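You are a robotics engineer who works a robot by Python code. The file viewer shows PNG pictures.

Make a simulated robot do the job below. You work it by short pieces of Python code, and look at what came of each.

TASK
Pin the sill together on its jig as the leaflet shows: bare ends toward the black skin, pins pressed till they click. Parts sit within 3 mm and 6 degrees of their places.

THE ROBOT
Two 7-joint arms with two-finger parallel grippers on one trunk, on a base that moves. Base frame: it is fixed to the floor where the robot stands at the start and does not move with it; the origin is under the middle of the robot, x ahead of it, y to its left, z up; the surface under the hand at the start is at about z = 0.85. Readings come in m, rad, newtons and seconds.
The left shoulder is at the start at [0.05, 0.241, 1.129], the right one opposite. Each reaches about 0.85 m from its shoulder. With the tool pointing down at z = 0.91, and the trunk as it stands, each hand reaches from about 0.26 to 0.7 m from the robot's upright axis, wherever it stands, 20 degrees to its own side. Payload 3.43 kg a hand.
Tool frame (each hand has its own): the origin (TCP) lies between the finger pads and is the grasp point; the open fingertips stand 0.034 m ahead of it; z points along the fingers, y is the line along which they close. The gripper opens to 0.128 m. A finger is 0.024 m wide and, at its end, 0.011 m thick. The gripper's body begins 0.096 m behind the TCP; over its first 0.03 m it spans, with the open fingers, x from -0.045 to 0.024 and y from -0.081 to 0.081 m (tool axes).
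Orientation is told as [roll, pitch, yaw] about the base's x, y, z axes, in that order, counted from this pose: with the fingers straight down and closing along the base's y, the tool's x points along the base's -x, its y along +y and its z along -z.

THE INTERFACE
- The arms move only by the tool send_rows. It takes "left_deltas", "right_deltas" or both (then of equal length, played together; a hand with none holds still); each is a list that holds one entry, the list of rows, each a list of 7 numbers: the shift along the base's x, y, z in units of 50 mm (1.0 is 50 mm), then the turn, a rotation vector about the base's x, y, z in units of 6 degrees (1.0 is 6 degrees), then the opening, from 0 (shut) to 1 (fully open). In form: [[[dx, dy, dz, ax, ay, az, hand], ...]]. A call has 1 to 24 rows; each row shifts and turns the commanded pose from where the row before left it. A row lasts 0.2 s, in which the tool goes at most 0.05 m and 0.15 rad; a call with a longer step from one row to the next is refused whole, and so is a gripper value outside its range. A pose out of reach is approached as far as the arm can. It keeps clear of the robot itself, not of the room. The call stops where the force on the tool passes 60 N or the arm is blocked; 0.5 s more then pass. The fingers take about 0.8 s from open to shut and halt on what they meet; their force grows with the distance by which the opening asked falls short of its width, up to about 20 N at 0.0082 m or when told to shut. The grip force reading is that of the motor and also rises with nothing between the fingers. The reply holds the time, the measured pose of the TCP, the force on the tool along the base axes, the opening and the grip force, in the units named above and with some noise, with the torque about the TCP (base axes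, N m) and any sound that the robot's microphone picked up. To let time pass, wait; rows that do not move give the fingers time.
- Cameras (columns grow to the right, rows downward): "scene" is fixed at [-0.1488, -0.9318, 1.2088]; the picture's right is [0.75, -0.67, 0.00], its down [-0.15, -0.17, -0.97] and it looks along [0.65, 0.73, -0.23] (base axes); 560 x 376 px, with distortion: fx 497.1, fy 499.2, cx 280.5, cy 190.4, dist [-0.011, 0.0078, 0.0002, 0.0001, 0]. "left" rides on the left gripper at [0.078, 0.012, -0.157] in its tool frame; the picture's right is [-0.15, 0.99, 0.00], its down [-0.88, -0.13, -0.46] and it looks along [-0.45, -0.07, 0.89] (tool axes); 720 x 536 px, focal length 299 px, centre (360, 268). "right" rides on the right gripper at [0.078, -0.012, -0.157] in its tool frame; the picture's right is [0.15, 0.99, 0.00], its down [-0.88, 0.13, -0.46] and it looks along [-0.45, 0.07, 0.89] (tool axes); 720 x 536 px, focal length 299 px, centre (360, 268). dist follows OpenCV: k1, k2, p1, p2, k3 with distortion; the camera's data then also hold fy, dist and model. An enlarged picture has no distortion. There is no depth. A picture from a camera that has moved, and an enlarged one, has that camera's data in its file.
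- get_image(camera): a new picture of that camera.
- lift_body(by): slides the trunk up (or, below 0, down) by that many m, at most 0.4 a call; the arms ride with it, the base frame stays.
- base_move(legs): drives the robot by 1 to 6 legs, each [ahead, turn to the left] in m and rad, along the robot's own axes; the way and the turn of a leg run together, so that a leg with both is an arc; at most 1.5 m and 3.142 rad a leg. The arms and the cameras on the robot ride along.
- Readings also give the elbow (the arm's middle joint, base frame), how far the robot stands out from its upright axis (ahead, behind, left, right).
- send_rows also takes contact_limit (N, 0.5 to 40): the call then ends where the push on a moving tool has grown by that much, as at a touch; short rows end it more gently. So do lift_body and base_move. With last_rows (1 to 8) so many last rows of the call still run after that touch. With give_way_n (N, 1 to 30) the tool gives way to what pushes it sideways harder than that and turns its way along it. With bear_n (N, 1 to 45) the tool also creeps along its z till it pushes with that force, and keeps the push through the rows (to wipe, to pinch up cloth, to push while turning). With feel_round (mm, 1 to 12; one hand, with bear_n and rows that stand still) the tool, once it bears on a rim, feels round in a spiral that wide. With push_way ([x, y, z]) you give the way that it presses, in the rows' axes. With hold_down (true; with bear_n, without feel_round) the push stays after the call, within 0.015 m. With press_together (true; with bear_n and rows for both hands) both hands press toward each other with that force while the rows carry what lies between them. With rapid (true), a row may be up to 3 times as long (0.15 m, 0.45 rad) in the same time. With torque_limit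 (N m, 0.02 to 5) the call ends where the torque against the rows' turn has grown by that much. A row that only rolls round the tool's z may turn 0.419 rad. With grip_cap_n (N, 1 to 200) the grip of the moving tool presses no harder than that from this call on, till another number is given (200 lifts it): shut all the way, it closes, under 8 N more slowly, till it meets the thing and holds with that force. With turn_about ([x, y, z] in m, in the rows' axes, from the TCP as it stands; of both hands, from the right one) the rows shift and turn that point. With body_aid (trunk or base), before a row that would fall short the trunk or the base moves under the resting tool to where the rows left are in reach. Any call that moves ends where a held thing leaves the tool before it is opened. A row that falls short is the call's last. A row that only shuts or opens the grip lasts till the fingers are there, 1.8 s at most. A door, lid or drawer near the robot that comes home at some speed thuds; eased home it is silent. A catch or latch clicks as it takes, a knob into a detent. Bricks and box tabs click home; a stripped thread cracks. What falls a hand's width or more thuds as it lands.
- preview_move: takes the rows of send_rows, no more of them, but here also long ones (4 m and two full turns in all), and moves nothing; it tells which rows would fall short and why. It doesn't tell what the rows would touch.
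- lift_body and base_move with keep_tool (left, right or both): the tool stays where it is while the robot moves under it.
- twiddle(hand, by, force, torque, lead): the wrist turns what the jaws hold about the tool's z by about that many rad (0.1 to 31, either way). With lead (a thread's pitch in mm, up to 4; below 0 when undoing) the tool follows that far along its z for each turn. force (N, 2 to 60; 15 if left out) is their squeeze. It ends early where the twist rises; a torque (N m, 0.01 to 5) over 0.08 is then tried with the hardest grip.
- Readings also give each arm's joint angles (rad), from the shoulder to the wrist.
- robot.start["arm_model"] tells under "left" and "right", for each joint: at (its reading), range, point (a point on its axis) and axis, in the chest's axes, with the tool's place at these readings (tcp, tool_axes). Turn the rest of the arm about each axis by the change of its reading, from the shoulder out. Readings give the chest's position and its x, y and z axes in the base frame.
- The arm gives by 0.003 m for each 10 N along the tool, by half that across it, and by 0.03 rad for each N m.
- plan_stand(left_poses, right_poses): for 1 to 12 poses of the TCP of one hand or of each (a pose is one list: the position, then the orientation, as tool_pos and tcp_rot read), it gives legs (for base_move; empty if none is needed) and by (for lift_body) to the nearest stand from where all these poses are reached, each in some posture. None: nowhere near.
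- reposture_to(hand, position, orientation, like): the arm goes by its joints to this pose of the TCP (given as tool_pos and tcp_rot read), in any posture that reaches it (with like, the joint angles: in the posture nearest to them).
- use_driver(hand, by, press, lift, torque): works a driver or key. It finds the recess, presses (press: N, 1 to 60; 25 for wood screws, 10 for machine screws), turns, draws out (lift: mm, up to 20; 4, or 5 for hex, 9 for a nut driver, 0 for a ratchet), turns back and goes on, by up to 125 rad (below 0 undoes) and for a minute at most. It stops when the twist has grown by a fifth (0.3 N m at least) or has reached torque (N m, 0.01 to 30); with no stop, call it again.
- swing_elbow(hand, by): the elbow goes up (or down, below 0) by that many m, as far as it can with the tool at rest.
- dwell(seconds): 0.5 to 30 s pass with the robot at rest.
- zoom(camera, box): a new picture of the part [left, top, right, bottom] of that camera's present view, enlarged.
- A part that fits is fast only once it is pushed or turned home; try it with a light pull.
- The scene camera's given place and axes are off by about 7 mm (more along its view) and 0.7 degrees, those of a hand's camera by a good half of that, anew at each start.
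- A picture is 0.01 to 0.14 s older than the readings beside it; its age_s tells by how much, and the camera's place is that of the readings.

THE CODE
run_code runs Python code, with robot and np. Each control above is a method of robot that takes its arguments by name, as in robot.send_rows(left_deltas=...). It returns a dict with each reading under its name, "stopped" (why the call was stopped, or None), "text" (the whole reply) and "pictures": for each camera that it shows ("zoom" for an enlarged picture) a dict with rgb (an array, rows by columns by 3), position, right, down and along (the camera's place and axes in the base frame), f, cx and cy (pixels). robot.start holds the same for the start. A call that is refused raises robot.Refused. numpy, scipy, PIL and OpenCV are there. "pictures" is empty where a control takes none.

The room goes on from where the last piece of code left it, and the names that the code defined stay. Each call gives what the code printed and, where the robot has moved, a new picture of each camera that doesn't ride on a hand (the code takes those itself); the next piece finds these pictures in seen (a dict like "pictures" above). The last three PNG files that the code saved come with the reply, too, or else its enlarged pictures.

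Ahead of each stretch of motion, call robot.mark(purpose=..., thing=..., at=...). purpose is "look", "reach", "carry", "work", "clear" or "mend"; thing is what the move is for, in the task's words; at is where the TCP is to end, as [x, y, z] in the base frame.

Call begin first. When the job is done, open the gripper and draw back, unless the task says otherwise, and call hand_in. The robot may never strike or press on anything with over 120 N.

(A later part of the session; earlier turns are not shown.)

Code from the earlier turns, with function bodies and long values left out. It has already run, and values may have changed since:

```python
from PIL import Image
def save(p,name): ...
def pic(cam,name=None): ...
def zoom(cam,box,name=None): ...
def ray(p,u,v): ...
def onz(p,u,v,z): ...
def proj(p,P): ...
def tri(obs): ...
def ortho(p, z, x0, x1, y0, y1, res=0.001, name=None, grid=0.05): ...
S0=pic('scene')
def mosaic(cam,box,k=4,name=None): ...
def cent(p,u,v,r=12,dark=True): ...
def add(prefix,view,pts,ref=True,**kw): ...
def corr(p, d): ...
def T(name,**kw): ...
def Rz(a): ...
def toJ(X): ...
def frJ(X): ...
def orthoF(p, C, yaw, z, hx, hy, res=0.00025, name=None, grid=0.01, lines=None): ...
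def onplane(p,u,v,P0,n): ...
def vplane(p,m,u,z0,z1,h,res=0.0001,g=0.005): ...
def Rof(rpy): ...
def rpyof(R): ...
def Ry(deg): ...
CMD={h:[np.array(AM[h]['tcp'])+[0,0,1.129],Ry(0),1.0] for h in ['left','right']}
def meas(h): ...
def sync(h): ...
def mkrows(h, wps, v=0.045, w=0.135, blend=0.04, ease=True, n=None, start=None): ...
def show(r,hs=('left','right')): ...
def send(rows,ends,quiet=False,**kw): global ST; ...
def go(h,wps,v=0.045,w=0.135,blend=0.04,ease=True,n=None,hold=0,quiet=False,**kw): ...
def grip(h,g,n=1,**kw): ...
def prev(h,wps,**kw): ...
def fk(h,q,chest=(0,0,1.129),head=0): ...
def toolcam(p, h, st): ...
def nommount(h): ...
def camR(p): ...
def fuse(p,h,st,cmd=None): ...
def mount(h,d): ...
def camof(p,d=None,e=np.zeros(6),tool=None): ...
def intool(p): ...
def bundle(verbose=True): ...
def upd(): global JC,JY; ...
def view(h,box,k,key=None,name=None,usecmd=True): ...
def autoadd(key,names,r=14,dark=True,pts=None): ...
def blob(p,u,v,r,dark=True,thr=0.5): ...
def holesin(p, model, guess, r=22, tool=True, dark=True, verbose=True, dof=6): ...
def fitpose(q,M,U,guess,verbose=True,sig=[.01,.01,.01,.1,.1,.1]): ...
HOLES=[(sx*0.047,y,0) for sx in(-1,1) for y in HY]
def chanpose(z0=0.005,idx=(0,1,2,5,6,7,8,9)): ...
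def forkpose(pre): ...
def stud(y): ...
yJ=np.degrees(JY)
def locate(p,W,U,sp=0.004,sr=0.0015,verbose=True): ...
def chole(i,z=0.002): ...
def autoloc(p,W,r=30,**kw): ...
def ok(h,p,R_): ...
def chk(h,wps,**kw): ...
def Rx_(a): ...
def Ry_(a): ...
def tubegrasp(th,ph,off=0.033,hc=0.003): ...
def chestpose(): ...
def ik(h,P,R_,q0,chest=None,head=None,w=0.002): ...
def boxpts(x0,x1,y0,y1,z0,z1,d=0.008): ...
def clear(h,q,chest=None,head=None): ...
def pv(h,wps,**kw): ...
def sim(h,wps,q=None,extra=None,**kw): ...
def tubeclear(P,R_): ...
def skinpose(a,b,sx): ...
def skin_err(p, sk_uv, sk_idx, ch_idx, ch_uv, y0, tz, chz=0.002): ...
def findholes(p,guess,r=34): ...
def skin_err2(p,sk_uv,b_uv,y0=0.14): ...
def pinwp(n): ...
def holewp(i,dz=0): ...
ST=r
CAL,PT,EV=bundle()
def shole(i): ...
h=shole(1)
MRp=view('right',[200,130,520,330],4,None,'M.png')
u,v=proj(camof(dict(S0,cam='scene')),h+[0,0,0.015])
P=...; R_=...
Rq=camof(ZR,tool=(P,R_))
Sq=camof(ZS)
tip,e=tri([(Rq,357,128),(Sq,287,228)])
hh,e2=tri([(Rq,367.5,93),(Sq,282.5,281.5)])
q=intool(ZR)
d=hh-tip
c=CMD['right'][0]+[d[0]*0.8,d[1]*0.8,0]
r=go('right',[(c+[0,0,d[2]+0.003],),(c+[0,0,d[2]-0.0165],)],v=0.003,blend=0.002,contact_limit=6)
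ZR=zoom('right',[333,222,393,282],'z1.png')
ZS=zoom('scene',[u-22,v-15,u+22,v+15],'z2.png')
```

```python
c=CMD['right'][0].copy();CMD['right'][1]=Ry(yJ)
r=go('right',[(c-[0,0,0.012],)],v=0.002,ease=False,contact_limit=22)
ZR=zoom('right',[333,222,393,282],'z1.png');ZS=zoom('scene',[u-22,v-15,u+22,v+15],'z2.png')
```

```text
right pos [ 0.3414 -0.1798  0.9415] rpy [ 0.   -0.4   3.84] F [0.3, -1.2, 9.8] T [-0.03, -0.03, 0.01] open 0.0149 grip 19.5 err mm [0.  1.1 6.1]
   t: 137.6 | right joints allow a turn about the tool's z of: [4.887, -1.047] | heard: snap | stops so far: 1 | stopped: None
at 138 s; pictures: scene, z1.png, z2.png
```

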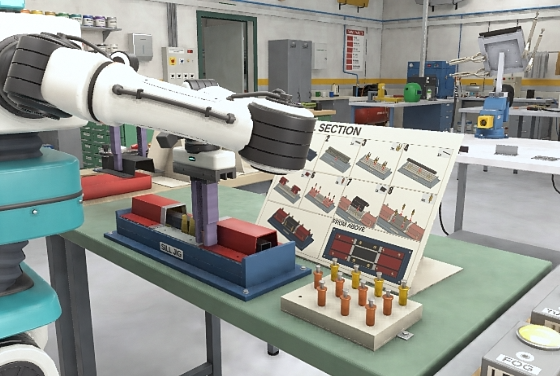

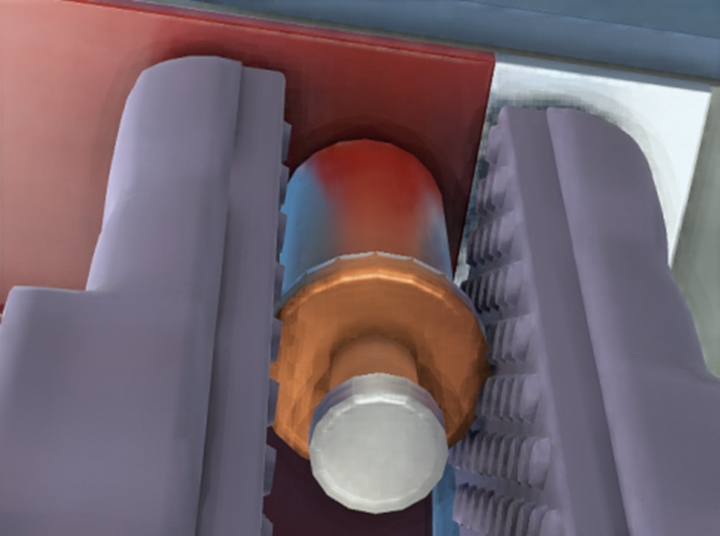

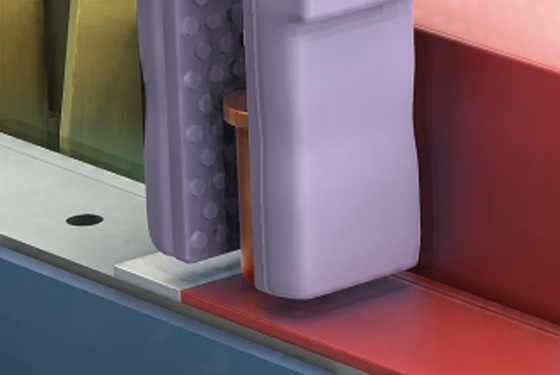

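```python
r=go('right',[(CMD['right'][0]+[0,0,0.0085],)],n=2,hold=2)
ZS=zoom('scene',[u-22,v-15,u+22,v+15],'z2.png')
```

```text
right pos [ 0.3409 -0.1802  0.9419] rpy [-0.11  0.    3.84] F [0.3, -1.9, -11.0] T [-0.03, -0.05, 0.03] open 0.0149 grip 19.4 err mm [-0.5  0.7 -2. ]
   t: 138.4 | left_mean force: [-0.2, -0.46, -3.93] | right_mean force: [0.67, -0.61, -9.66] | right joints allow a turn about the tool's z of: [4.887, -1.047] | stops so far: 1 | stopped: None
at 138 s; pictures: scene, z2.png
```

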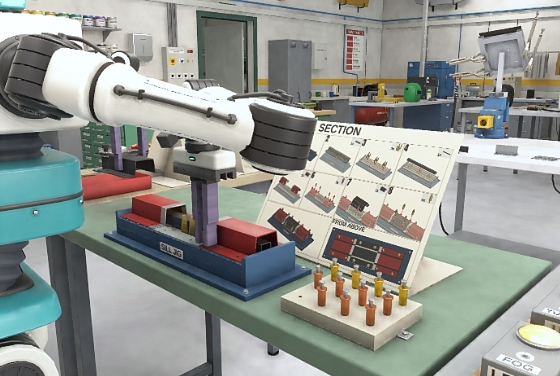

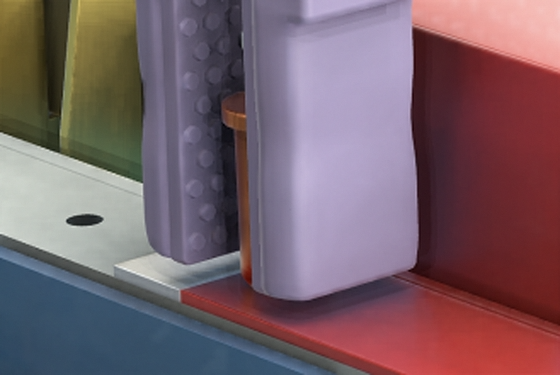

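```python
SH={i:np.array(HOLES[i])+[0.0001,0.0003,0.0035] for i in range(12)}
for i in(4,5,10,11):SH[i]=np.array(HOLES[i])+[0.0004,0.0,0.0035]
def shole(i):return frJ(SH[i])
NAME=['','first','second','third','fourth','fifth','sixth','seventh','eighth']
def fetch(pin,i,name,prevname):
    global MRp,ZR,ZS
    c=CMD['right'][0].copy();g=pinwp(pin);h=shole(i)
    yw={'3':0,'2':-6,'1':-13,'0':-20}[pin[2]]
    wp=[([c[0],c[1],0.995],None,0.2),([g[0],g[1],0.985],Ry(yw)),([g[0],g[1],0.94],),(g,)]
    wp2=[([g[0],g[1],0.95],),([g[0],g[1],1.01],),([h[0],h[1],1.01],Ry(yJ)),([h[0],h[1],0.968],)]
    chk('right',wp+wp2+[([h[0],h[1],0.935],)],blend=0.01)
    if prevname:
        robot.mark(purpose='clear',thing=prevname,at=[c[0],c[1],0.995])
        r=grip('right',0.2,quiet=True);assert r['right_opening']>0.022
    robot.mark(purpose='reach',thing=name,at=list(g))
    rows,end,_=mkrows('right',wp[:3],v=0.045,blend=0.022);rows2,end,_=mkrows('right',wp[3:],v=0.012,start=end,ease=False,n=3)
    r=send({'right':rows+rows2},{'right':end})
    assert not r['stopped'] and np.linalg.norm(r['right_ft_force'])<4 and np.linalg.norm(np.array(r['right_tool_pos'])-g)<0.004
    r=grip('right',0.0,quiet=True);print('grip',r['right_opening'],r['right_ft_force']);assert 0.012<r['right_opening']<0.018
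    robot.mark(purpose='carry',thing=name,at=[h[0],h[1],0.943])
    rows,end,_=mkrows('right',[([g[0],g[1],g[2]+0.02],)],start=CMD['right'],ease=False,n=2)
    rows2,end,_=mkrows('right',wp2[1:],v=0.043,blend=0.025,start=end)
    r=send({'right':rows+rows2},{'right':end});print(r['right_joint angles'],r['right_elbow'])
    look(i)
def look(i):
    global MRp,ZR,ZS
    MRp=view('right',[200,130,520,330],3,None,'M.png')
    ZR=zoom('right',[333,222,393,282],'z1.png');fuse(ZR,'right',ST,CMD['right'][0])
    print('hole expected at',proj(camof(ZR),shole(i)))
fetch('pa2',6,'second orange pin','first orange pin')
```

```text
right pos [ 0.3618 -0.4594  0.9128] rpy [-0.29  0.29 -5.9 ] F [-0.1, 0.1, -0.1] T [0.03, 0.02, -0.02] open 0.0258 grip 0.0 err mm [-0.8 -0.4  0.8]
   t: 142.7 | right joints allow a turn about the tool's z of: [5.585, -0.349] | stops so far: 1 | stopped: None
grip 0.0145 [0.4, 1.0, 0.2]
right pos [ 0.4399 -0.2654  0.9708] rpy [-0.06  0.11  3.95] F [0.2, -0.4, 0.0] T [0.03, -0.05, -0.01] open 0.0145 grip 19.7 err mm [-0.9 -0.4  2.8]
   t: 146.0 | right joints allow a turn about the tool's z of: [5.236, -0.698] | stops so far: 1 | stopped: None
[1.222, 1.007, -1.162, 1.969, -1.7, 1.744, -2.293] [0.2429, -0.4862, 1.1562]
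hole expected at [367.9522  92.087 ]
at 146 s; pictures: scene, M.png, z1.png
```

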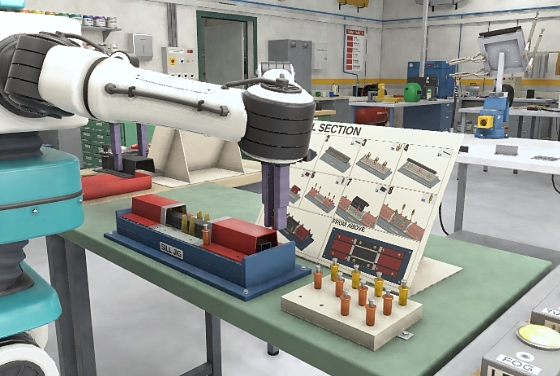

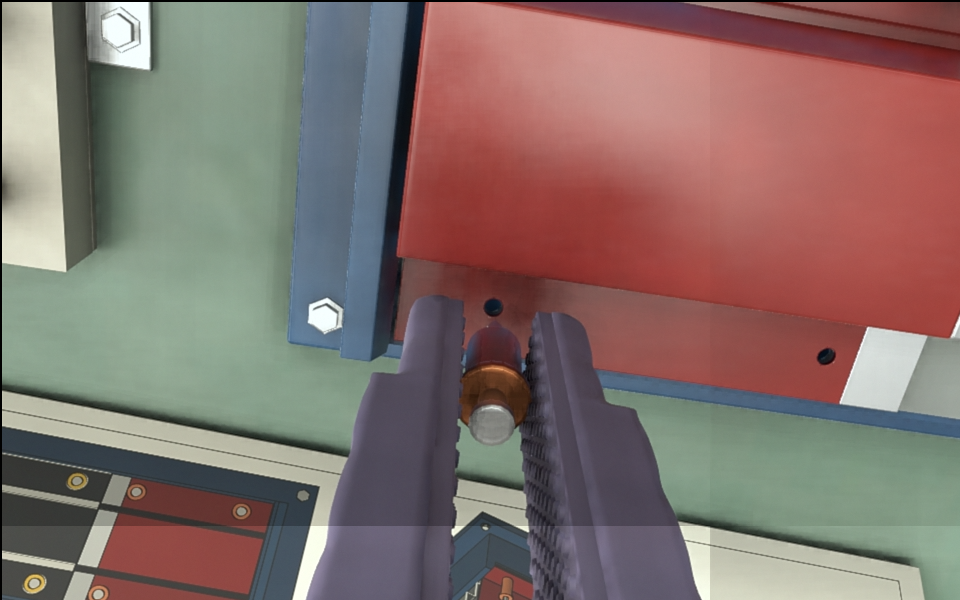

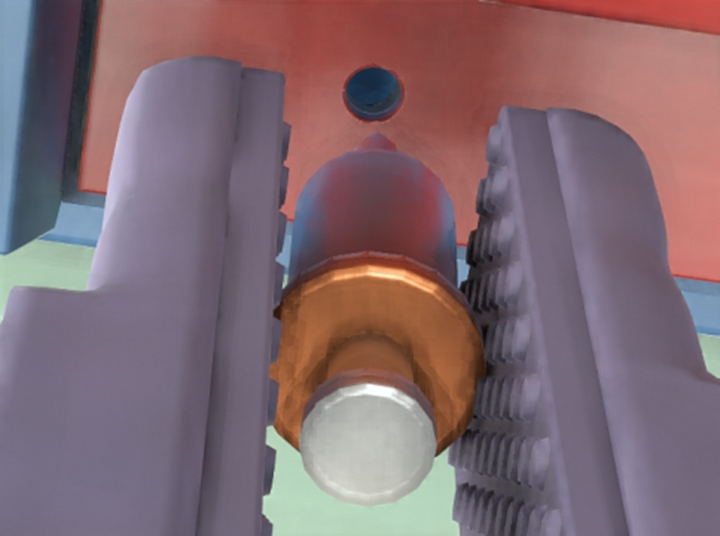

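```python
def insert(i,tipuv,holeuv,W,U,name,tz=0.0546):
    P,R_=locate(MRp,W,U,sr=0.002)
    q=intool(ZR);tip=P+R_@onz(q,*tipuv,tz)
    hh=onz(camof(ZR,tool=(P,R_)),*holeuv,shole(i)[2]);d=hh-tip
    print('tip in tool',onz(q,*tipuv,tz)*1000,'hole in jig',toJ(hh)*1000,'to go',d*1000)
    assert np.hypot(*d[:2])<0.0035 and -0.014<d[2]<-0.005
    c=CMD['right'][0]+[d[0]*0.7,d[1]*0.7,0]
    robot.mark(purpose='work',thing=name,at=[c[0],c[1],c[2]+d[2]-0.015])
    r=go('right',[(c+[0,0,d[2]+0.003],),(c+[0,0,d[2]-0.009],)],v=0.0045,blend=0.002,ease=False,contact_limit=7)
    depth=hh[2]-(r['right_tool_pos'][2]-tz);print('depth mm',round(depth*1000,1))
    if depth<0.0065 or r['right_ft_force'][2]>8:
        print('NOT IN');zoom('right',[333,222,393,282],'z1.png');return False
    if r['stopped']:CMD['right'][1]=Ry(yJ)
    return press(hh[2]+tz-0.015)
def press(zseat):
    c=CMD['right'][0].copy();err=ST['right_tool_pos'][2]-c[2]
    zb=zseat-0.0065-np.clip(err,-0.001,0.001)
    r=go('right',[([c[0],c[1],zb],)],v=0.003,ease=False,contact_limit=26)
    snap='heard' in r['text'];print('SNAP' if snap else 'no sound','seat err mm',round((r['right_tool_pos'][2]-zseat)*1000,1))
    zoom('right',[333,222,393,282],'z1.png')
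    return snap
def ease():
    # take the load off before the fingers open
    z=ST['right_tool_pos'][2]-CMD['right'][0][2]
    if z>0.001: go('right',[(CMD['right'][0]+[0,0,min(z,0.007)],)],n=1,quiet=True)
okk=insert(6,(377,137),(374,93.5),[shole(6),shole(7),PT['jb1']],[(493.5,307.5),(826,356),(324,315)],'second orange pin',tz=0.055)
```

```text
3 pts; res [-0.6 -0.8  0.2  0.1  0.5  0.8] e [ 0.  -0.4  0.2  0.7 -0.9  1.3] true-cmd [-0.4 -0.5  2. ] rpy [-0.06  0.09  3.89]
tip in tool [-0.4662  0.8396 55.    ] hole in jig [  47.2644 -184.4752    3.5   ] to go [  0.2498  -0.0741 -11.2244]
right pos [ 0.4398 -0.2651  0.9517] rpy [-0.06  0.11  3.95] F [-1.0, -0.4, 4.2] T [-0.01, 0.01, -0.01] open 0.0145 grip 19.6 err mm [-1.2 -0.   3.9]
   t: 147.5 | right joints allow a turn about the tool's z of: [5.411, -0.698] | stops so far: 1 | stopped: None
depth mm 7.1
right pos [ 0.4426 -0.2641  0.9428] rpy [-0.06 -0.23  3.72] F [-0.2, -0.8, 10.4] T [-0.03, -0.05, -0.03] open 0.0145 grip 20.7 err mm [1.6 1.  6.5]
   t: 148.8 | right joints allow a turn about the tool's z of: [5.411, -0.698] | heard: snap | stops so far: 1 | stopped: None
SNAP seat err mm -1.0
at 149 s; pictures: scene, z1.png
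```

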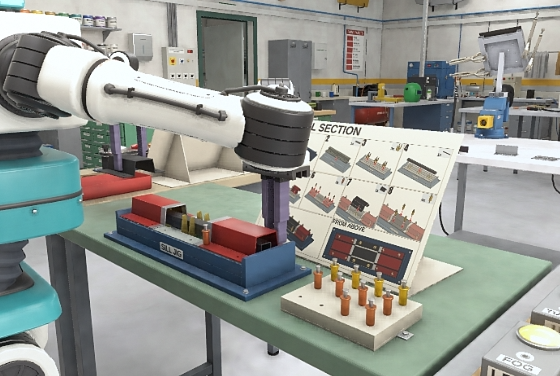

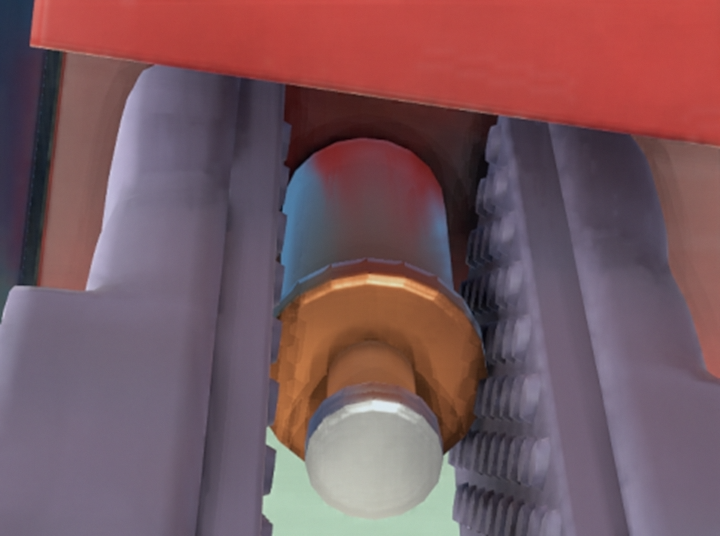

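```python
ease();fetch('pa1',0,'third orange pin','second orange pin')
```

```text
right pos [ 0.3647 -0.5023  0.9138] rpy [  0.17   0.06 -12.66] F [0.1, 0.0, -0.4] T [-0.01, -0.03, 0.0] open 0.0258 grip 0.0 err mm [-0.8  0.5  1.8]
   t: 153.4 | right joints allow a turn about the tool's z of: [5.585, -0.175] | stops so far: 1 | stopped: None
grip 0.0144 [0.7, -0.1, 0.3]
right pos [ 0.3467 -0.2706  0.9696] rpy [0.11 0.34 3.72] F [0.1, -0.4, 0.5] T [0.03, 0.01, 0.01] open 0.0144 grip 20.4 err mm [-0.4  0.8  1.6]
   t: 157.1 | right joints allow a turn about the tool's z of: [5.061, -0.873] | stops so far: 1 | stopped: None
[1.187, 1.232, -1.157, 2.323, -1.623, 1.695, -2.142] [0.1853, -0.5218, 1.1688]
hole expected at [356.5097  96.9795]
at 157 s; pictures: scene, M.png, z1.png
```

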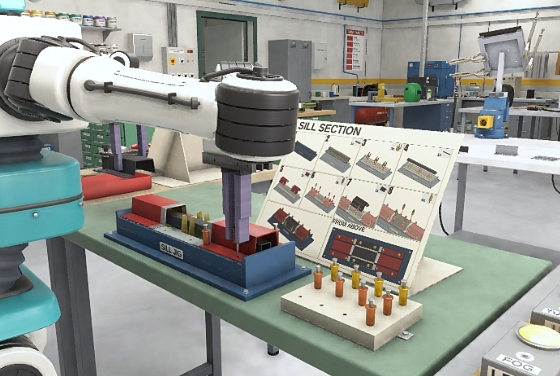

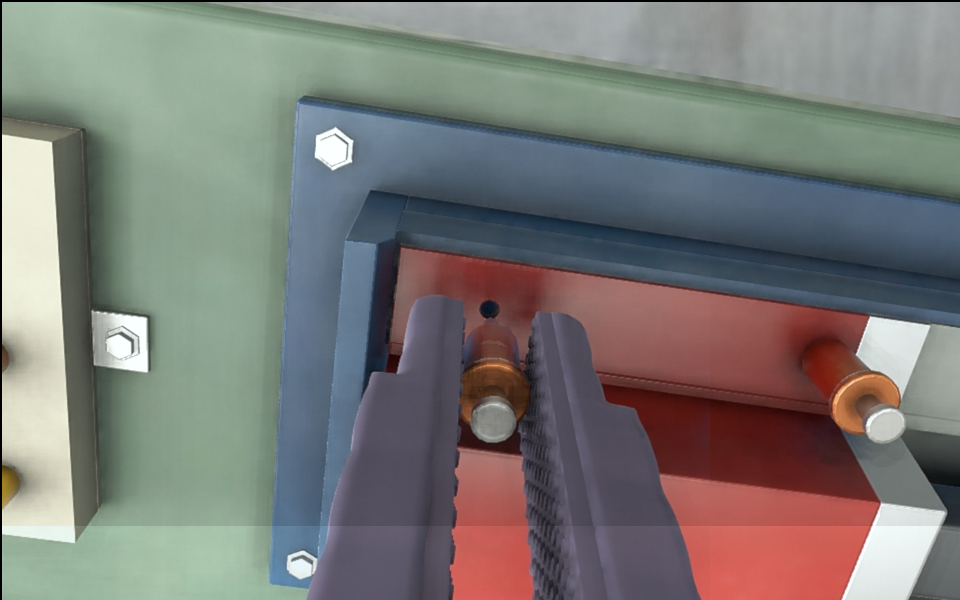

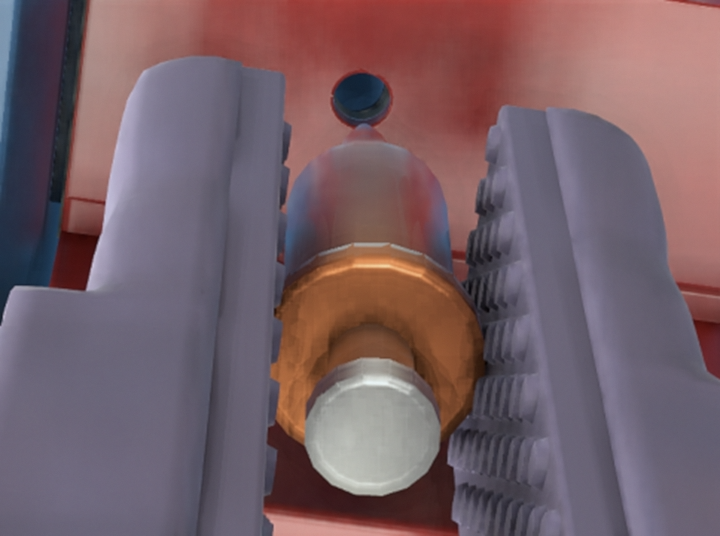

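```python
okk=insert(0,(364,128),(361.5,98.5),[shole(0),PT['jb0'],PT['jb1']],[(489.5,309.5),(333,148),(299.5,565)],'third orange pin',tz=0.0555)
if okk:
    ease();fetch('pb3',7,'fourth orange pin','third orange pin')
```

```text
3 pts; res [-0.7 -0.7  0.3  0.2  0.6  0.7] e [ 0.  -0.3 -0.4  0.7 -1.6  2.5] true-cmd [-0.3  0.4  0.3] rpy [0.1  0.32 3.82]
tip in tool [-0.0303 -0.3257 55.5   ] hole in jig [ -46.8444 -184.5166    3.5   ] to go [ 0.6543  0.0296 -9.021 ]
right pos [ 0.3481 -0.2715  0.9526] rpy [0.   0.29 3.72] F [-0.2, -0.4, 4.5] T [-0.05, 0.03, 0.02] open 0.0144 grip 19.9 err mm [ 0.6 -0.2  2.6]
   t: 158.6 | right joints allow a turn about the tool's z of: [5.061, -0.873] | stops so far: 1 | stopped: None
depth mm 6.7
right pos [ 0.3468 -0.2699  0.9432] rpy [-0.11 -0.06  3.72] F [-0.2, -0.3, 12.5] T [0.03, 0.01, 0.01] open 0.0145 grip 19.7 err mm [-0.7  1.4  6.4]
   t: 159.9 | right joints allow a turn about the tool's z of: [5.061, -0.873] | heard: snap | stops so far: 1 | stopped: None
SNAP seat err mm -1.1
right pos [ 0.4023 -0.4132  0.912 ] rpy [0.11 0.   0.06] F [-0.4, 0.6, -0.2] T [0.01, -0.02, 0.01] open 0.0258 grip 0.1 err mm [-1.1 -0.8  0. ]
   t: 164.0 | right joints allow a turn about the tool's z of: [5.585, -0.349] | stops so far: 1 | stopped: None
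grip 0.0147 [0.4, 0.0, 0.1]
right pos [ 0.4344 -0.1745  0.97  ] rpy [0.11 0.34 3.84] F [0.2, -0.2, -1.3] T [0.02, 0.02, -0.02] open 0.0147 grip 20.0 err mm [-0.4  0.7  2. ]
   t: 167.5 | right joints allow a turn about the tool's z of: [5.061, -0.873] | stops so far: 1 | stopped: None
[1.346, 0.784, -1.314, 1.974, -1.676, 1.721, -2.044] [0.3012, -0.4432, 1.1619]
hole expected at [359.8248  93.2442]
at 168 s; pictures: scene, M.png, z1.png
```

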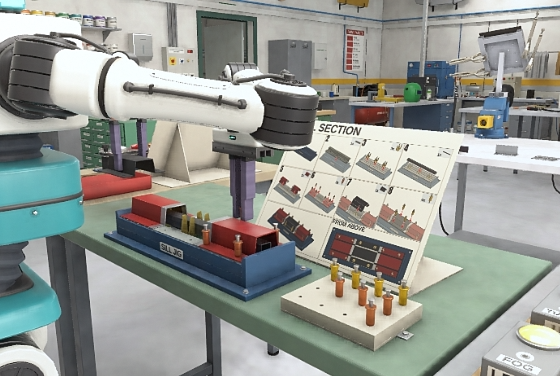

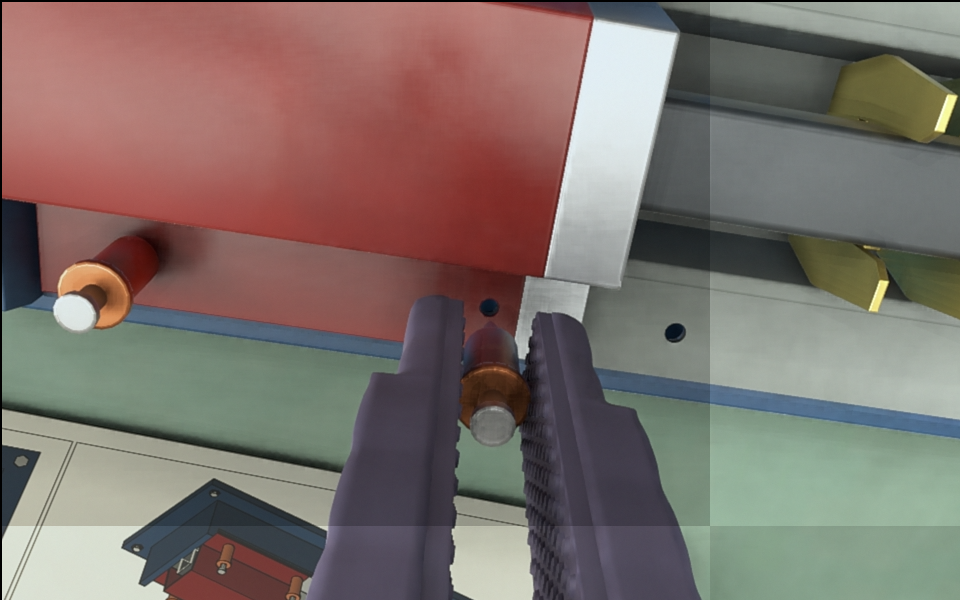

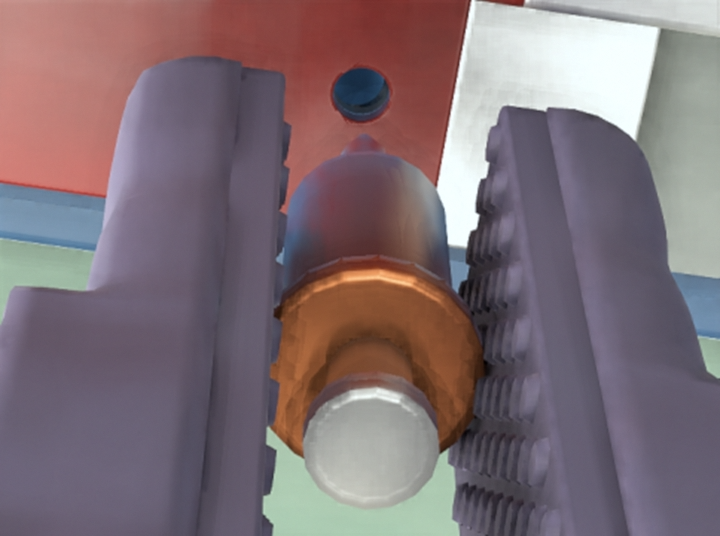

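```python
def head(i):return frJ(np.array(HOLES[i])+[0,0.0002,0.0035+0.0392])
def ch0(i):return frJ(np.array(HOLES[i])+[0.0001,0.0002,0.002])
okk=insert(7,(365,138),(362,94),[shole(7),ch0(8),head(6)],[(489.5,307.5),(675,332.5),(73,312.5)],'fourth orange pin',tz=0.0546)
if okk:
    ease();fetch('pb2',4,'fifth orange pin','fourth orange pin')
```

```text
3 pts; res [-0.6  0.8  0.4  0.3  0.2 -0.9] e [-0.3 -0.1 -0.2  1.7 -1.2 -3.3] true-cmd [-0.5  0.2  1. ] rpy [0.2  0.26 3.61]
tip in tool [-0.5577 -0.1643 54.6   ] hole in jig [ 46.8715 -94.5405   3.5   ] to go [ -0.0081  -0.1281 -10.6656]
right pos [ 0.4341 -0.1753  0.9528] rpy [0.23 0.11 3.84] F [0.8, 0.5, 2.9] T [0.01, -0.04, 0.03] open 0.0147 grip 20.4 err mm [-0.7  0.   4.5]
   t: 169.0 | right joints allow a turn about the tool's z of: [5.061, -0.873] | stops so far: 1 | stopped: None
depth mm 5.6
NOT IN
at 169 s; pictures: scene, z1.png
```

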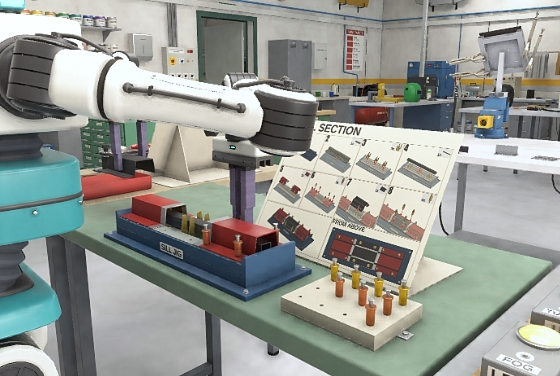

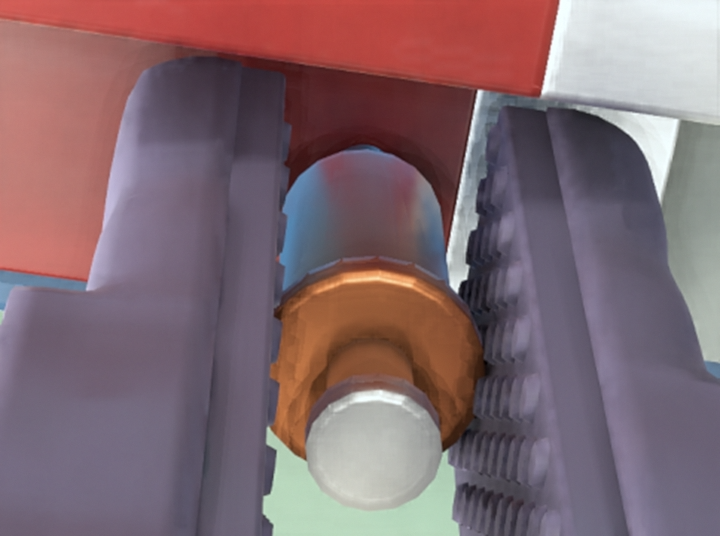

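```python
def insert(i,tipuv,holeuv,W,U,name,tz=0.0546):
    P,R_=locate(MRp,W,U,sr=0.002)
    q=intool(ZR);tip=P+R_@onz(q,*tipuv,tz)
    hh=onz(camof(ZR,tool=(P,R_)),*holeuv,shole(i)[2]);d=hh-tip
    print('tip in tool',onz(q,*tipuv,tz)*1000,'hole in jig',toJ(hh)*1000,'to go',d*1000)
    assert np.hypot(*d[:2])<0.0035 and -0.014<d[2]<-0.005
    c=CMD['right'][0]+[d[0]*0.7,d[1]*0.7,0]
    robot.mark(purpose='work',thing=name,at=[c[0],c[1],c[2]+d[2]-0.015])
    r=go('right',[(c+[0,0,d[2]+0.003],),(c+[0,0,d[2]-0.009],)],v=0.0045,blend=0.002,ease=False,contact_limit=8)
    depth=hh[2]-(r['right_tool_pos'][2]-tz);print('depth mm',round(depth*1000,1))
    if depth<0.004 or r['right_ft_force'][2]>8:
        print('NOT IN');zoom('right',[333,222,393,282],'z1.png');return False
    if r['stopped']:CMD['right'][1]=Ry(yJ)
    return press(hh[2]+tz-0.015)
okk=press(shole(7)[2]+0.0546-0.015)
if okk:
    ease();fetch('pb2',4,'fifth orange pin','fourth orange pin')
```

```text
right pos [ 0.4348 -0.1743  0.9433] rpy [ 0.06 -0.11  4.01] F [0.1, -0.9, 9.5] T [0.02, 0.01, -0.01] open 0.0147 grip 19.9 err mm [0.  1.  7.4]
   t: 170.5 | right joints allow a turn about the tool's z of: [5.061, -0.873] | heard: snap | stops so far: 1 | stopped: None
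SNAP seat err mm -0.1
right pos [ 0.4062 -0.4554  0.9136] rpy [-0.23  0.06 -6.19] F [0.6, 0.2, -0.4] T [0.06, -0.06, 0.0] open 0.0253 grip 0.2 err mm [-0.3  0.6  1.6]
   t: 175.3 | right joints allow a turn about the tool's z of: [5.585, -0.175] | stops so far: 1 | stopped: None
grip 0.0145 [-0.2, -0.4, -0.3]
right pos [0.3294 0.0083 0.9697] rpy [ 0.06 -0.06  3.67] F [0.0, -0.7, 0.4] T [-0.02, 0.03, -0.04] open 0.0145 grip 19.9 err mm [0.9 0.6 1.7]
   t: 180.0 | right joints allow a turn about the tool's z of: [4.363, -1.571] | stops so far: 1 | stopped: None
[1.457, 0.234, -1.48, 2.035, -1.642, 1.677, -1.408] [0.3762, -0.2861, 1.1744]
hole expected at [365.0298  81.5185]
at 180 s; pictures: scene, M.png, z1.png
```

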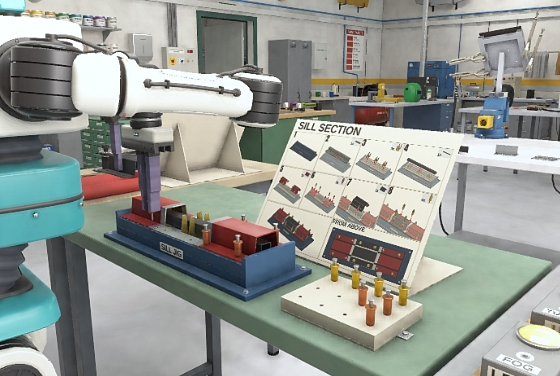

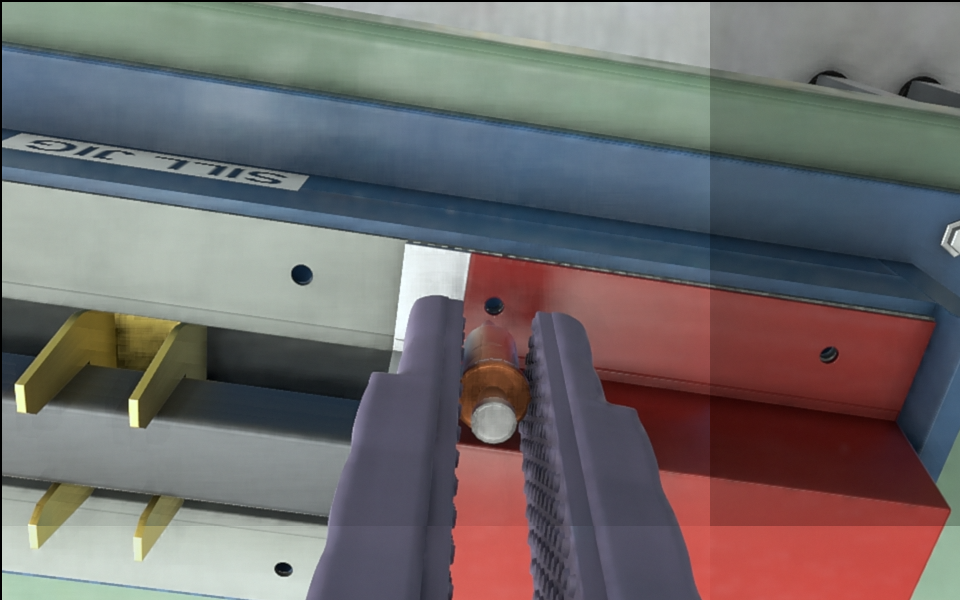

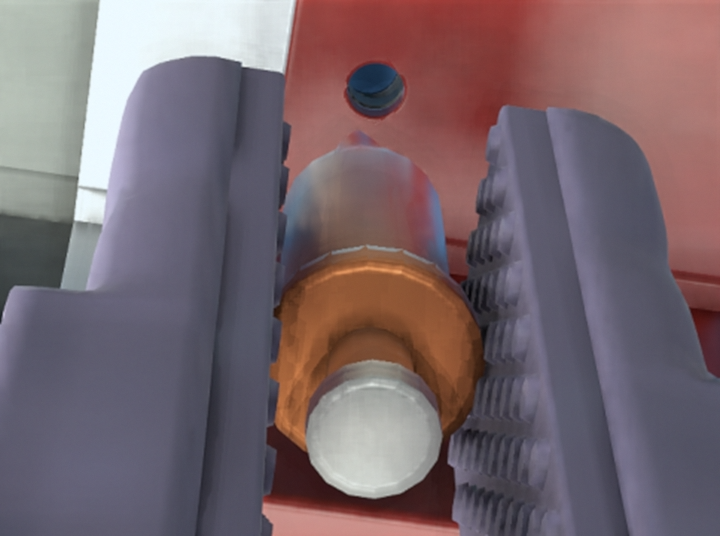

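```python
for i in(4,5,10,11):SH[i]=np.array(HOLES[i])+[0.0007,0.0005,0.0035]
okk=insert(4,(359,133),(373,85),[shole(4),ch0(3),ch0(9),shole(5)],[(494,305.5),(301.5,274),(283.5,569.5),(829,354.5)],'fifth orange pin',tz=0.0555)
if okk:
    for i in(4,5,10,11):SH[i]=np.array(HOLES[i])+[0.0003,0.0003,0.0035]
    ease();fetch('pb1',11,'sixth orange pin','fifth orange pin')
```

```text
4 pts; res [ 0.5  0.7 -0.2  0.3 -0.5 -0.5  0.1 -0.6] e [-0.4 -0.6  0.5 -0.5  0.5  0.2] true-cmd [ 0.1 -0.3  1.5] rpy [-0.03 -0.06  3.58]
tip in tool [-0.5339 -0.6687 55.5   ] hole in jig [-46.6823  95.1428   3.5   ] to go [ -0.8141   1.1272 -10.1988]
right pos [0.3268 0.0096 0.9512] rpy [ 0.06 -0.17  3.67] F [0.3, -0.2, 3.4] T [-0.06, 0.03, 0.03] open 0.0145 grip 20.4 err mm [-1.1  1.1  2.4]
   t: 181.5 | right joints allow a turn about the tool's z of: [4.363, -1.571] | stops so far: 1 | stopped: None
depth mm 8.1
right pos [0.3273 0.0078 0.9427] rpy [ 0.   -0.23  3.55] F [0.6, -0.1, 10.6] T [0.02, -0.01, -0.02] open 0.0145 grip 19.7 err mm [-0.6 -0.7  5.9]
   t: 182.9 | right joints allow a turn about the tool's z of: [4.538, -1.571] | heard: snap | stops so far: 1 | stopped: None
SNAP seat err mm -1.6
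right pos [ 0.4087 -0.5001  0.9151] rpy [  0.     0.11 -13.06] F [0.1, 0.2, -0.5] T [0.01, 0.01, 0.02] open 0.0257 grip 0.2 err mm [-0.7 -0.3  3.1]
   t: 188.0 | right joints allow a turn about the tool's z of: [5.585, -0.175] | stops so far: 1 | stopped: None
grip 0.0149 [-0.6, -0.4, -0.2]
right pos [0.4173 0.106  0.9707] rpy [-0.06 -0.17  3.67] F [-0.6, -0.2, 0.1] T [-0.01, 0.02, 0.03] open 0.0149 grip 20.4 err mm [1.3 1.8 2.7]
   t: 193.5 | right joints allow a turn about the tool's z of: [4.712, -1.222] | stops so far: 1 | stopped: None
[1.492, -0.079, -1.485, 1.431, -1.663, 1.651, -1.7] [0.3767, -0.1922, 1.1836]
hole expected at [354.592   73.5747]
at 193 s; pictures: scene, M.png, z1.png
```

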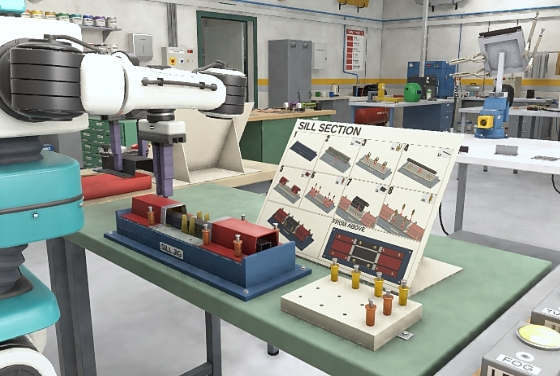

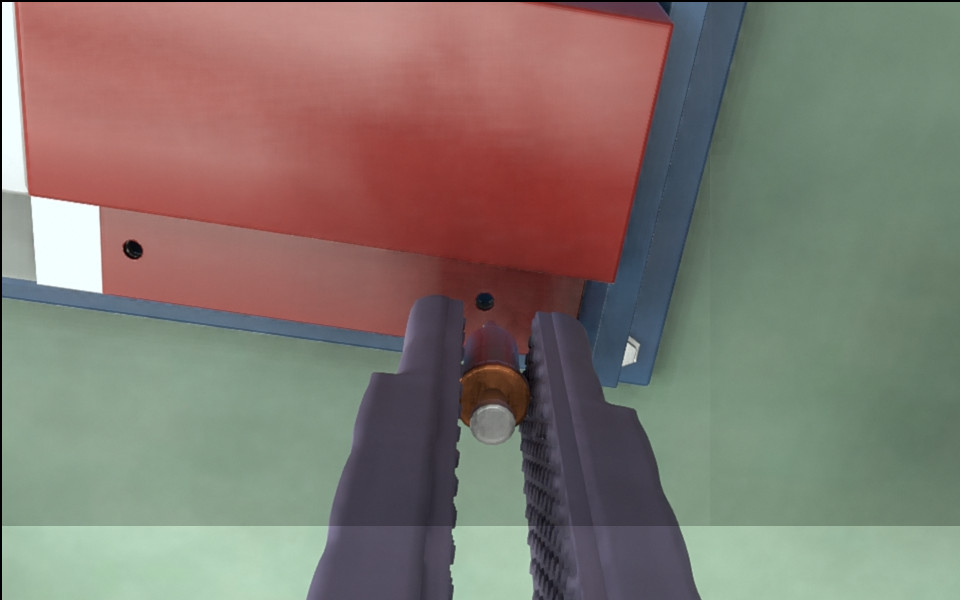

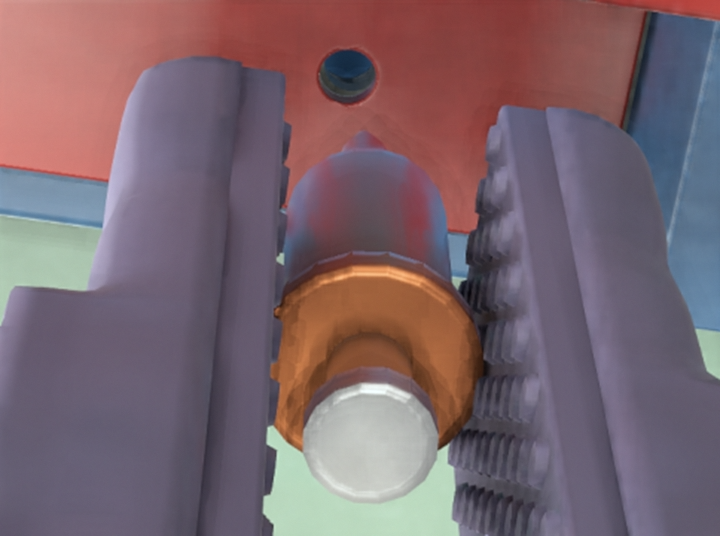

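```python
okk=insert(11,(364,134),(348,71),[shole(11)+[0.0006,0,0],shole(10)],[(485,301),(133,249)],'sixth orange pin',tz=0.0562)
if okk:
    for i in(4,5,10,11):SH[i]=np.array(HOLES[i])+[0.0001,0.0002,0.0035]
    ease();fetch('pa0',5,'seventh orange pin','sixth orange pin')
```

```text
2 pts; res [-0.   0.2  0.  -0.2] e [ 0.2  0.5  0.3  0.2  0.  -0.5] true-cmd [1.  1.8 2. ] rpy [-0.04 -0.12  3.53]
tip in tool [-0.8199 -0.1932 56.2   ] hole in jig [ 47.5475 185.203    3.5   ] to go [ -1.6716  -1.7251 -10.0012]
right pos [0.4141 0.1038 0.9528] rpy [0.06 0.   3.38] F [-0.9, -0.9, 3.7] T [-0.05, -0.04, 0.01] open 0.0149 grip 20.1 err mm [-0.8  0.9  3.8]
   t: 194.9 | right joints allow a turn about the tool's z of: [4.712, -1.222] | stops so far: 1 | stopped: None
depth mm 7.2
right pos [0.4151 0.104  0.9454] rpy [ 0.11 -0.34  3.61] F [0.4, 0.3, 10.0] T [0.02, -0.01, 0.01] open 0.0148 grip 19.5 err mm [0.2 1.1 7.9]
   t: 196.2 | right joints allow a turn about the tool's z of: [4.887, -1.222] | stops so far: 1 | stopped: None
no sound seat err mm 0.4
at 196 s; pictures: scene, z1.png
```

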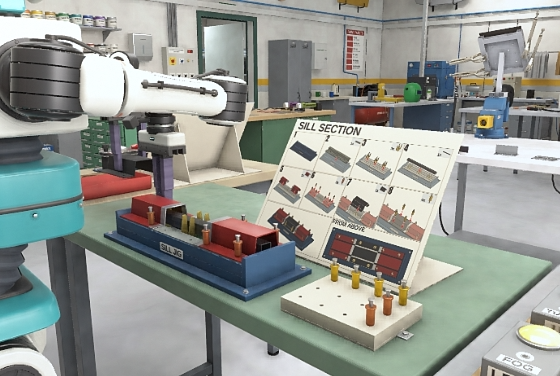

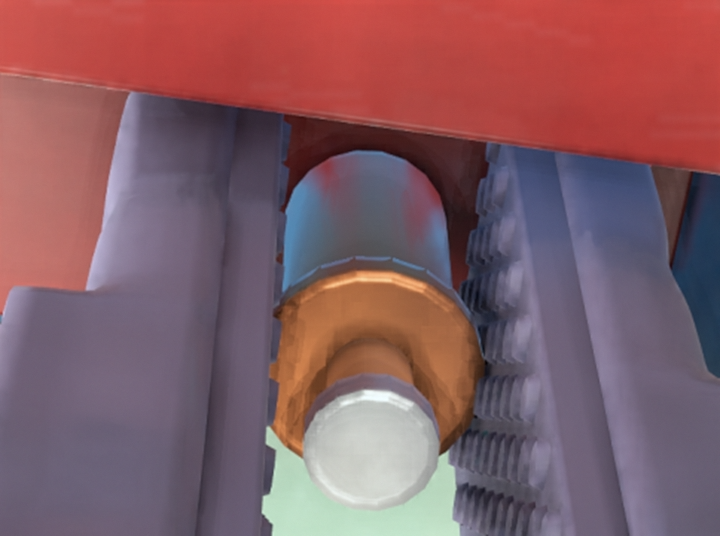

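```python
r=go('right',[(CMD['right'][0]-[0,0,0.003],)],v=0.0015,ease=False,contact_limit=18)
okk='heard' in r['text']
zoom('right',[333,222,393,282],'z1.png')
def press(zseat):
    c=CMD['right'][0].copy();err=ST['right_tool_pos'][2]-c[2]
    zb=zseat-0.0075-np.clip(err,-0.001,0.001)
    r=go('right',[([c[0],c[1],zb],)],v=0.003,ease=False,contact_limit=26)
    snap='heard' in r['text']
    if not snap and not r['stopped'] and r['right_ft_force'][2]<16:
        r=go('right',[(CMD['right'][0]-[0,0,0.003],)],v=0.0015,ease=False,contact_limit=14);snap='heard' in r['text']
    print('SNAP' if snap else 'no sound','seat err mm',round((r['right_tool_pos'][2]-zseat)*1000,1))
    zoom('right',[333,222,393,282],'z1.png')
    return snap
def ease():
    z=ST['right_tool_pos'][2]-CMD['right'][0][2]
    if z>0.001: go('right',[(CMD['right'][0]+[0,0,min(z-0.0005,0.009)],)],n=1,quiet=True)
if okk:
    for i in(4,5,10,11):SH[i]=np.array(HOLES[i])+[0.0001,0.0002,0.0035]
    ease();fetch('pa0',5,'seventh orange pin','sixth orange pin')
```

```text
right pos [0.4153 0.1036 0.944 ] rpy [ 0.   -0.4   3.44] F [0.4, 0.4, 10.5] T [0.0, -0.03, -0.02] open 0.0148 grip 19.5 err mm [0.4 0.7 9.5]
   t: 196.9 | right joints allow a turn about the tool's z of: [4.887, -1.222] | heard: snap | stops so far: 1 | stopped: None
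right pos [ 0.3683 -0.5481  0.9133] rpy [ -0.23  -0.06 -20.11] F [-0.2, -0.1, -0.3] T [0.02, -0.01, 0.0] open 0.0257 grip 0.2 err mm [-0.3 -1.3  1.3]
   t: 203.2 | right joints allow a turn about the tool's z of: [5.585, -0.175] | stops so far: 1 | stopped: None
grip 0.0147 [0.0, 0.4, 0.1]
right pos [0.3224 0.098  0.9712] rpy [-0.06  0.06  3.67] F [-0.3, -0.3, 0.5] T [0.01, 0.0, -0.02] open 0.0147 grip 19.9 err mm [0.3 0.3 3.2]
   t: 208.8 | right joints allow a turn about the tool's z of: [4.363, -1.571] | stops so far: 1 | stopped: None
[1.503, -0.061, -1.524, 1.763, -1.628, 1.634, -1.382] [0.377, -0.1966, 1.19]
hole expected at [364.2416  82.5569]
at 209 s; pictures: scene, M.png, z1.png
```

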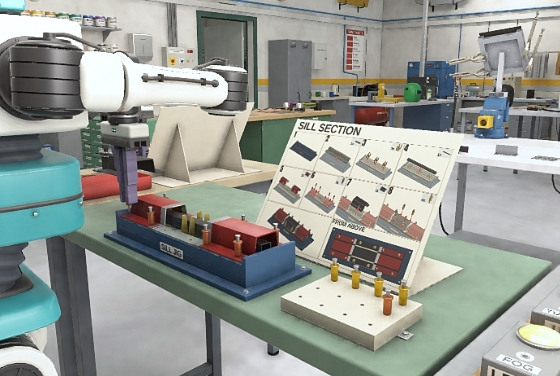

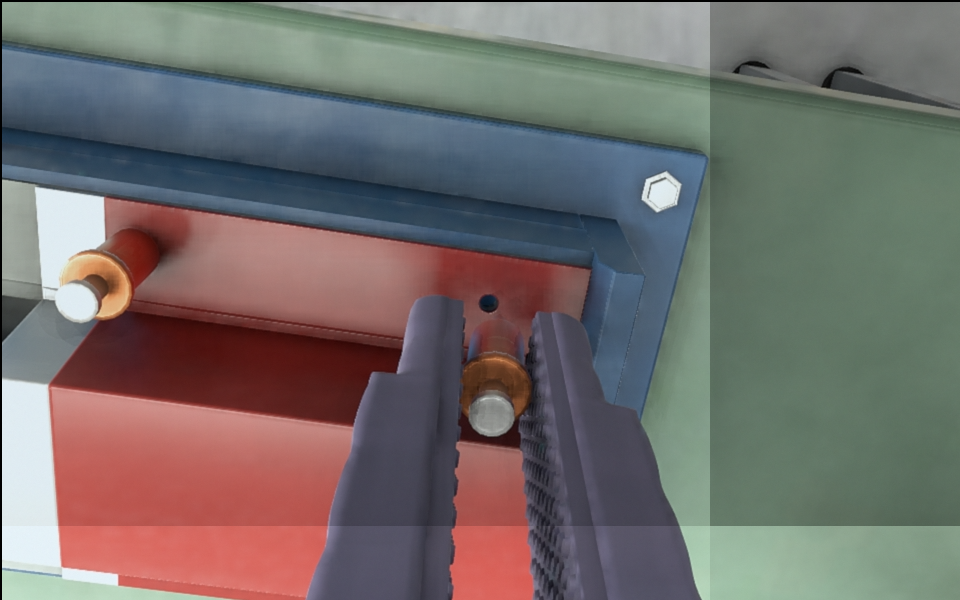

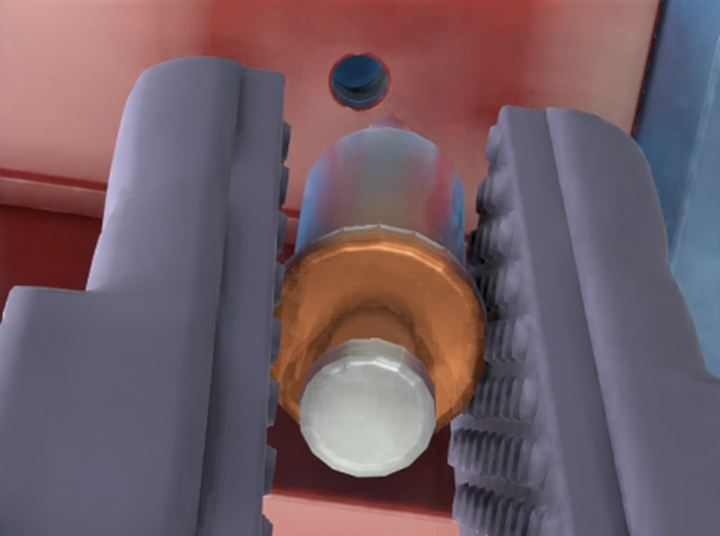

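```python
def insert(i,tipuv,holeuv,W,U,name,tz=0.0546):
    P,R_=locate(MRp,W,U,sr=0.002)
    q=intool(ZR);tip=P+R_@onz(q,*tipuv,tz)
    hh=onz(camof(ZR,tool=(P,R_)),*holeuv,shole(i)[2]);d=hh-tip
    print('tip in tool',onz(q,*tipuv,tz)*1000,'hole in jig',toJ(hh)*1000,'to go',d*1000)
    assert np.hypot(*d[:2])<0.0035 and -0.014<d[2]<-0.005
    c=CMD['right'][0]+[d[0]*0.8,d[1]*0.8,0]
    robot.mark(purpose='work',thing=name,at=[c[0],c[1],c[2]+d[2]-0.015])
    r=go('right',[(c+[0,0,d[2]+0.004],),(c+[0,0,d[2]-0.009],)],v=0.0045,blend=0.002,ease=False,contact_limit=8)
    depth=hh[2]-(r['right_tool_pos'][2]-tz);print('depth mm',round(depth*1000,1))
    if depth<0.004 or r['right_ft_force'][2]>8:
        print('NOT IN');zoom('right',[333,222,393,282],'z1.png');return False
    if r['stopped']:CMD['right'][1]=Ry(yJ)
    return press(hh[2]+tz-0.015)
okk=insert(5,(389,118),(360,80),[shole(5),PT['jb2'],head(4)],[(488.5,303),(662,192),(76,301.5)],'seventh orange pin',tz=0.0558)
if okk:
    ease();fetch('pb0',10,'eighth orange pin','seventh orange pin')
```

```text
3 pts; res [-0.3 -2.1  0.5  1.4 -0.1  0.8] e [ 0.1  0.6  1.4  0.3 -0.1  0.2] true-cmd [0.4 0.9 3.3] rpy [0.02 0.06 3.65]
tip in tool [ 1.0569  1.6181 55.8   ] hole in jig [-46.3775 185.4872   3.5   ] to go [  1.3258  -2.0951 -11.7217]
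right pos [0.3232 0.0965 0.9524] rpy [-0.06  0.06  3.67] F [-0.8, -0.7, 6.2] T [-0.02, 0.02, 0.02] open 0.0147 grip 19.8 err mm [0.1 0.5 5.1]
   t: 210.2 | right joints allow a turn about the tool's z of: [4.363, -1.571] | stops so far: 1 | stopped: None
depth mm 7.2
right pos [0.3223 0.0973 0.943 ] rpy [ 0.34 -0.17  3.84] F [1.4, 0.5, 11.4] T [0.02, -0.03, -0.02] open 0.0147 grip 20.4 err mm [-0.8  1.3  6.9]
   t: 211.3 | right joints allow a turn about the tool's z of: [4.538, -1.571] | heard: snap | stops so far: 1 | stopped: None
SNAP seat err mm -1.6
right pos [ 0.412  -0.5441  0.9141] rpy [  0.     0.06 -20.11] F [0.3, -0.1, 0.0] T [-0.03, -0.03, 0.01] open 0.0256 grip 0.0 err mm [-0.3 -0.4  2.1]
   t: 217.2 | right joints allow a turn about the tool's z of: [5.585, -0.175] | stops so far: 1 | stopped: None
grip 0.0145 [0.3, -0.7, -0.2]
right pos [0.4214 0.0139 0.97  ] rpy [0.17 0.23 3.84] F [0.0, 0.4, -0.6] T [-0.02, 0.01, 0.01] open 0.0145 grip 20.1 err mm [-0.5 -0.3  2. ]
   t: 222.3 | right joints allow a turn about the tool's z of: [4.712, -1.222] | stops so far: 1 | stopped: None
[1.497, 0.218, -1.478, 1.705, -1.628, 1.655, -1.723] [0.376, -0.2811, 1.181]
hole expected at [365.6324  92.6895]
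at 222 s; pictures: scene, M.png, z1.png
```

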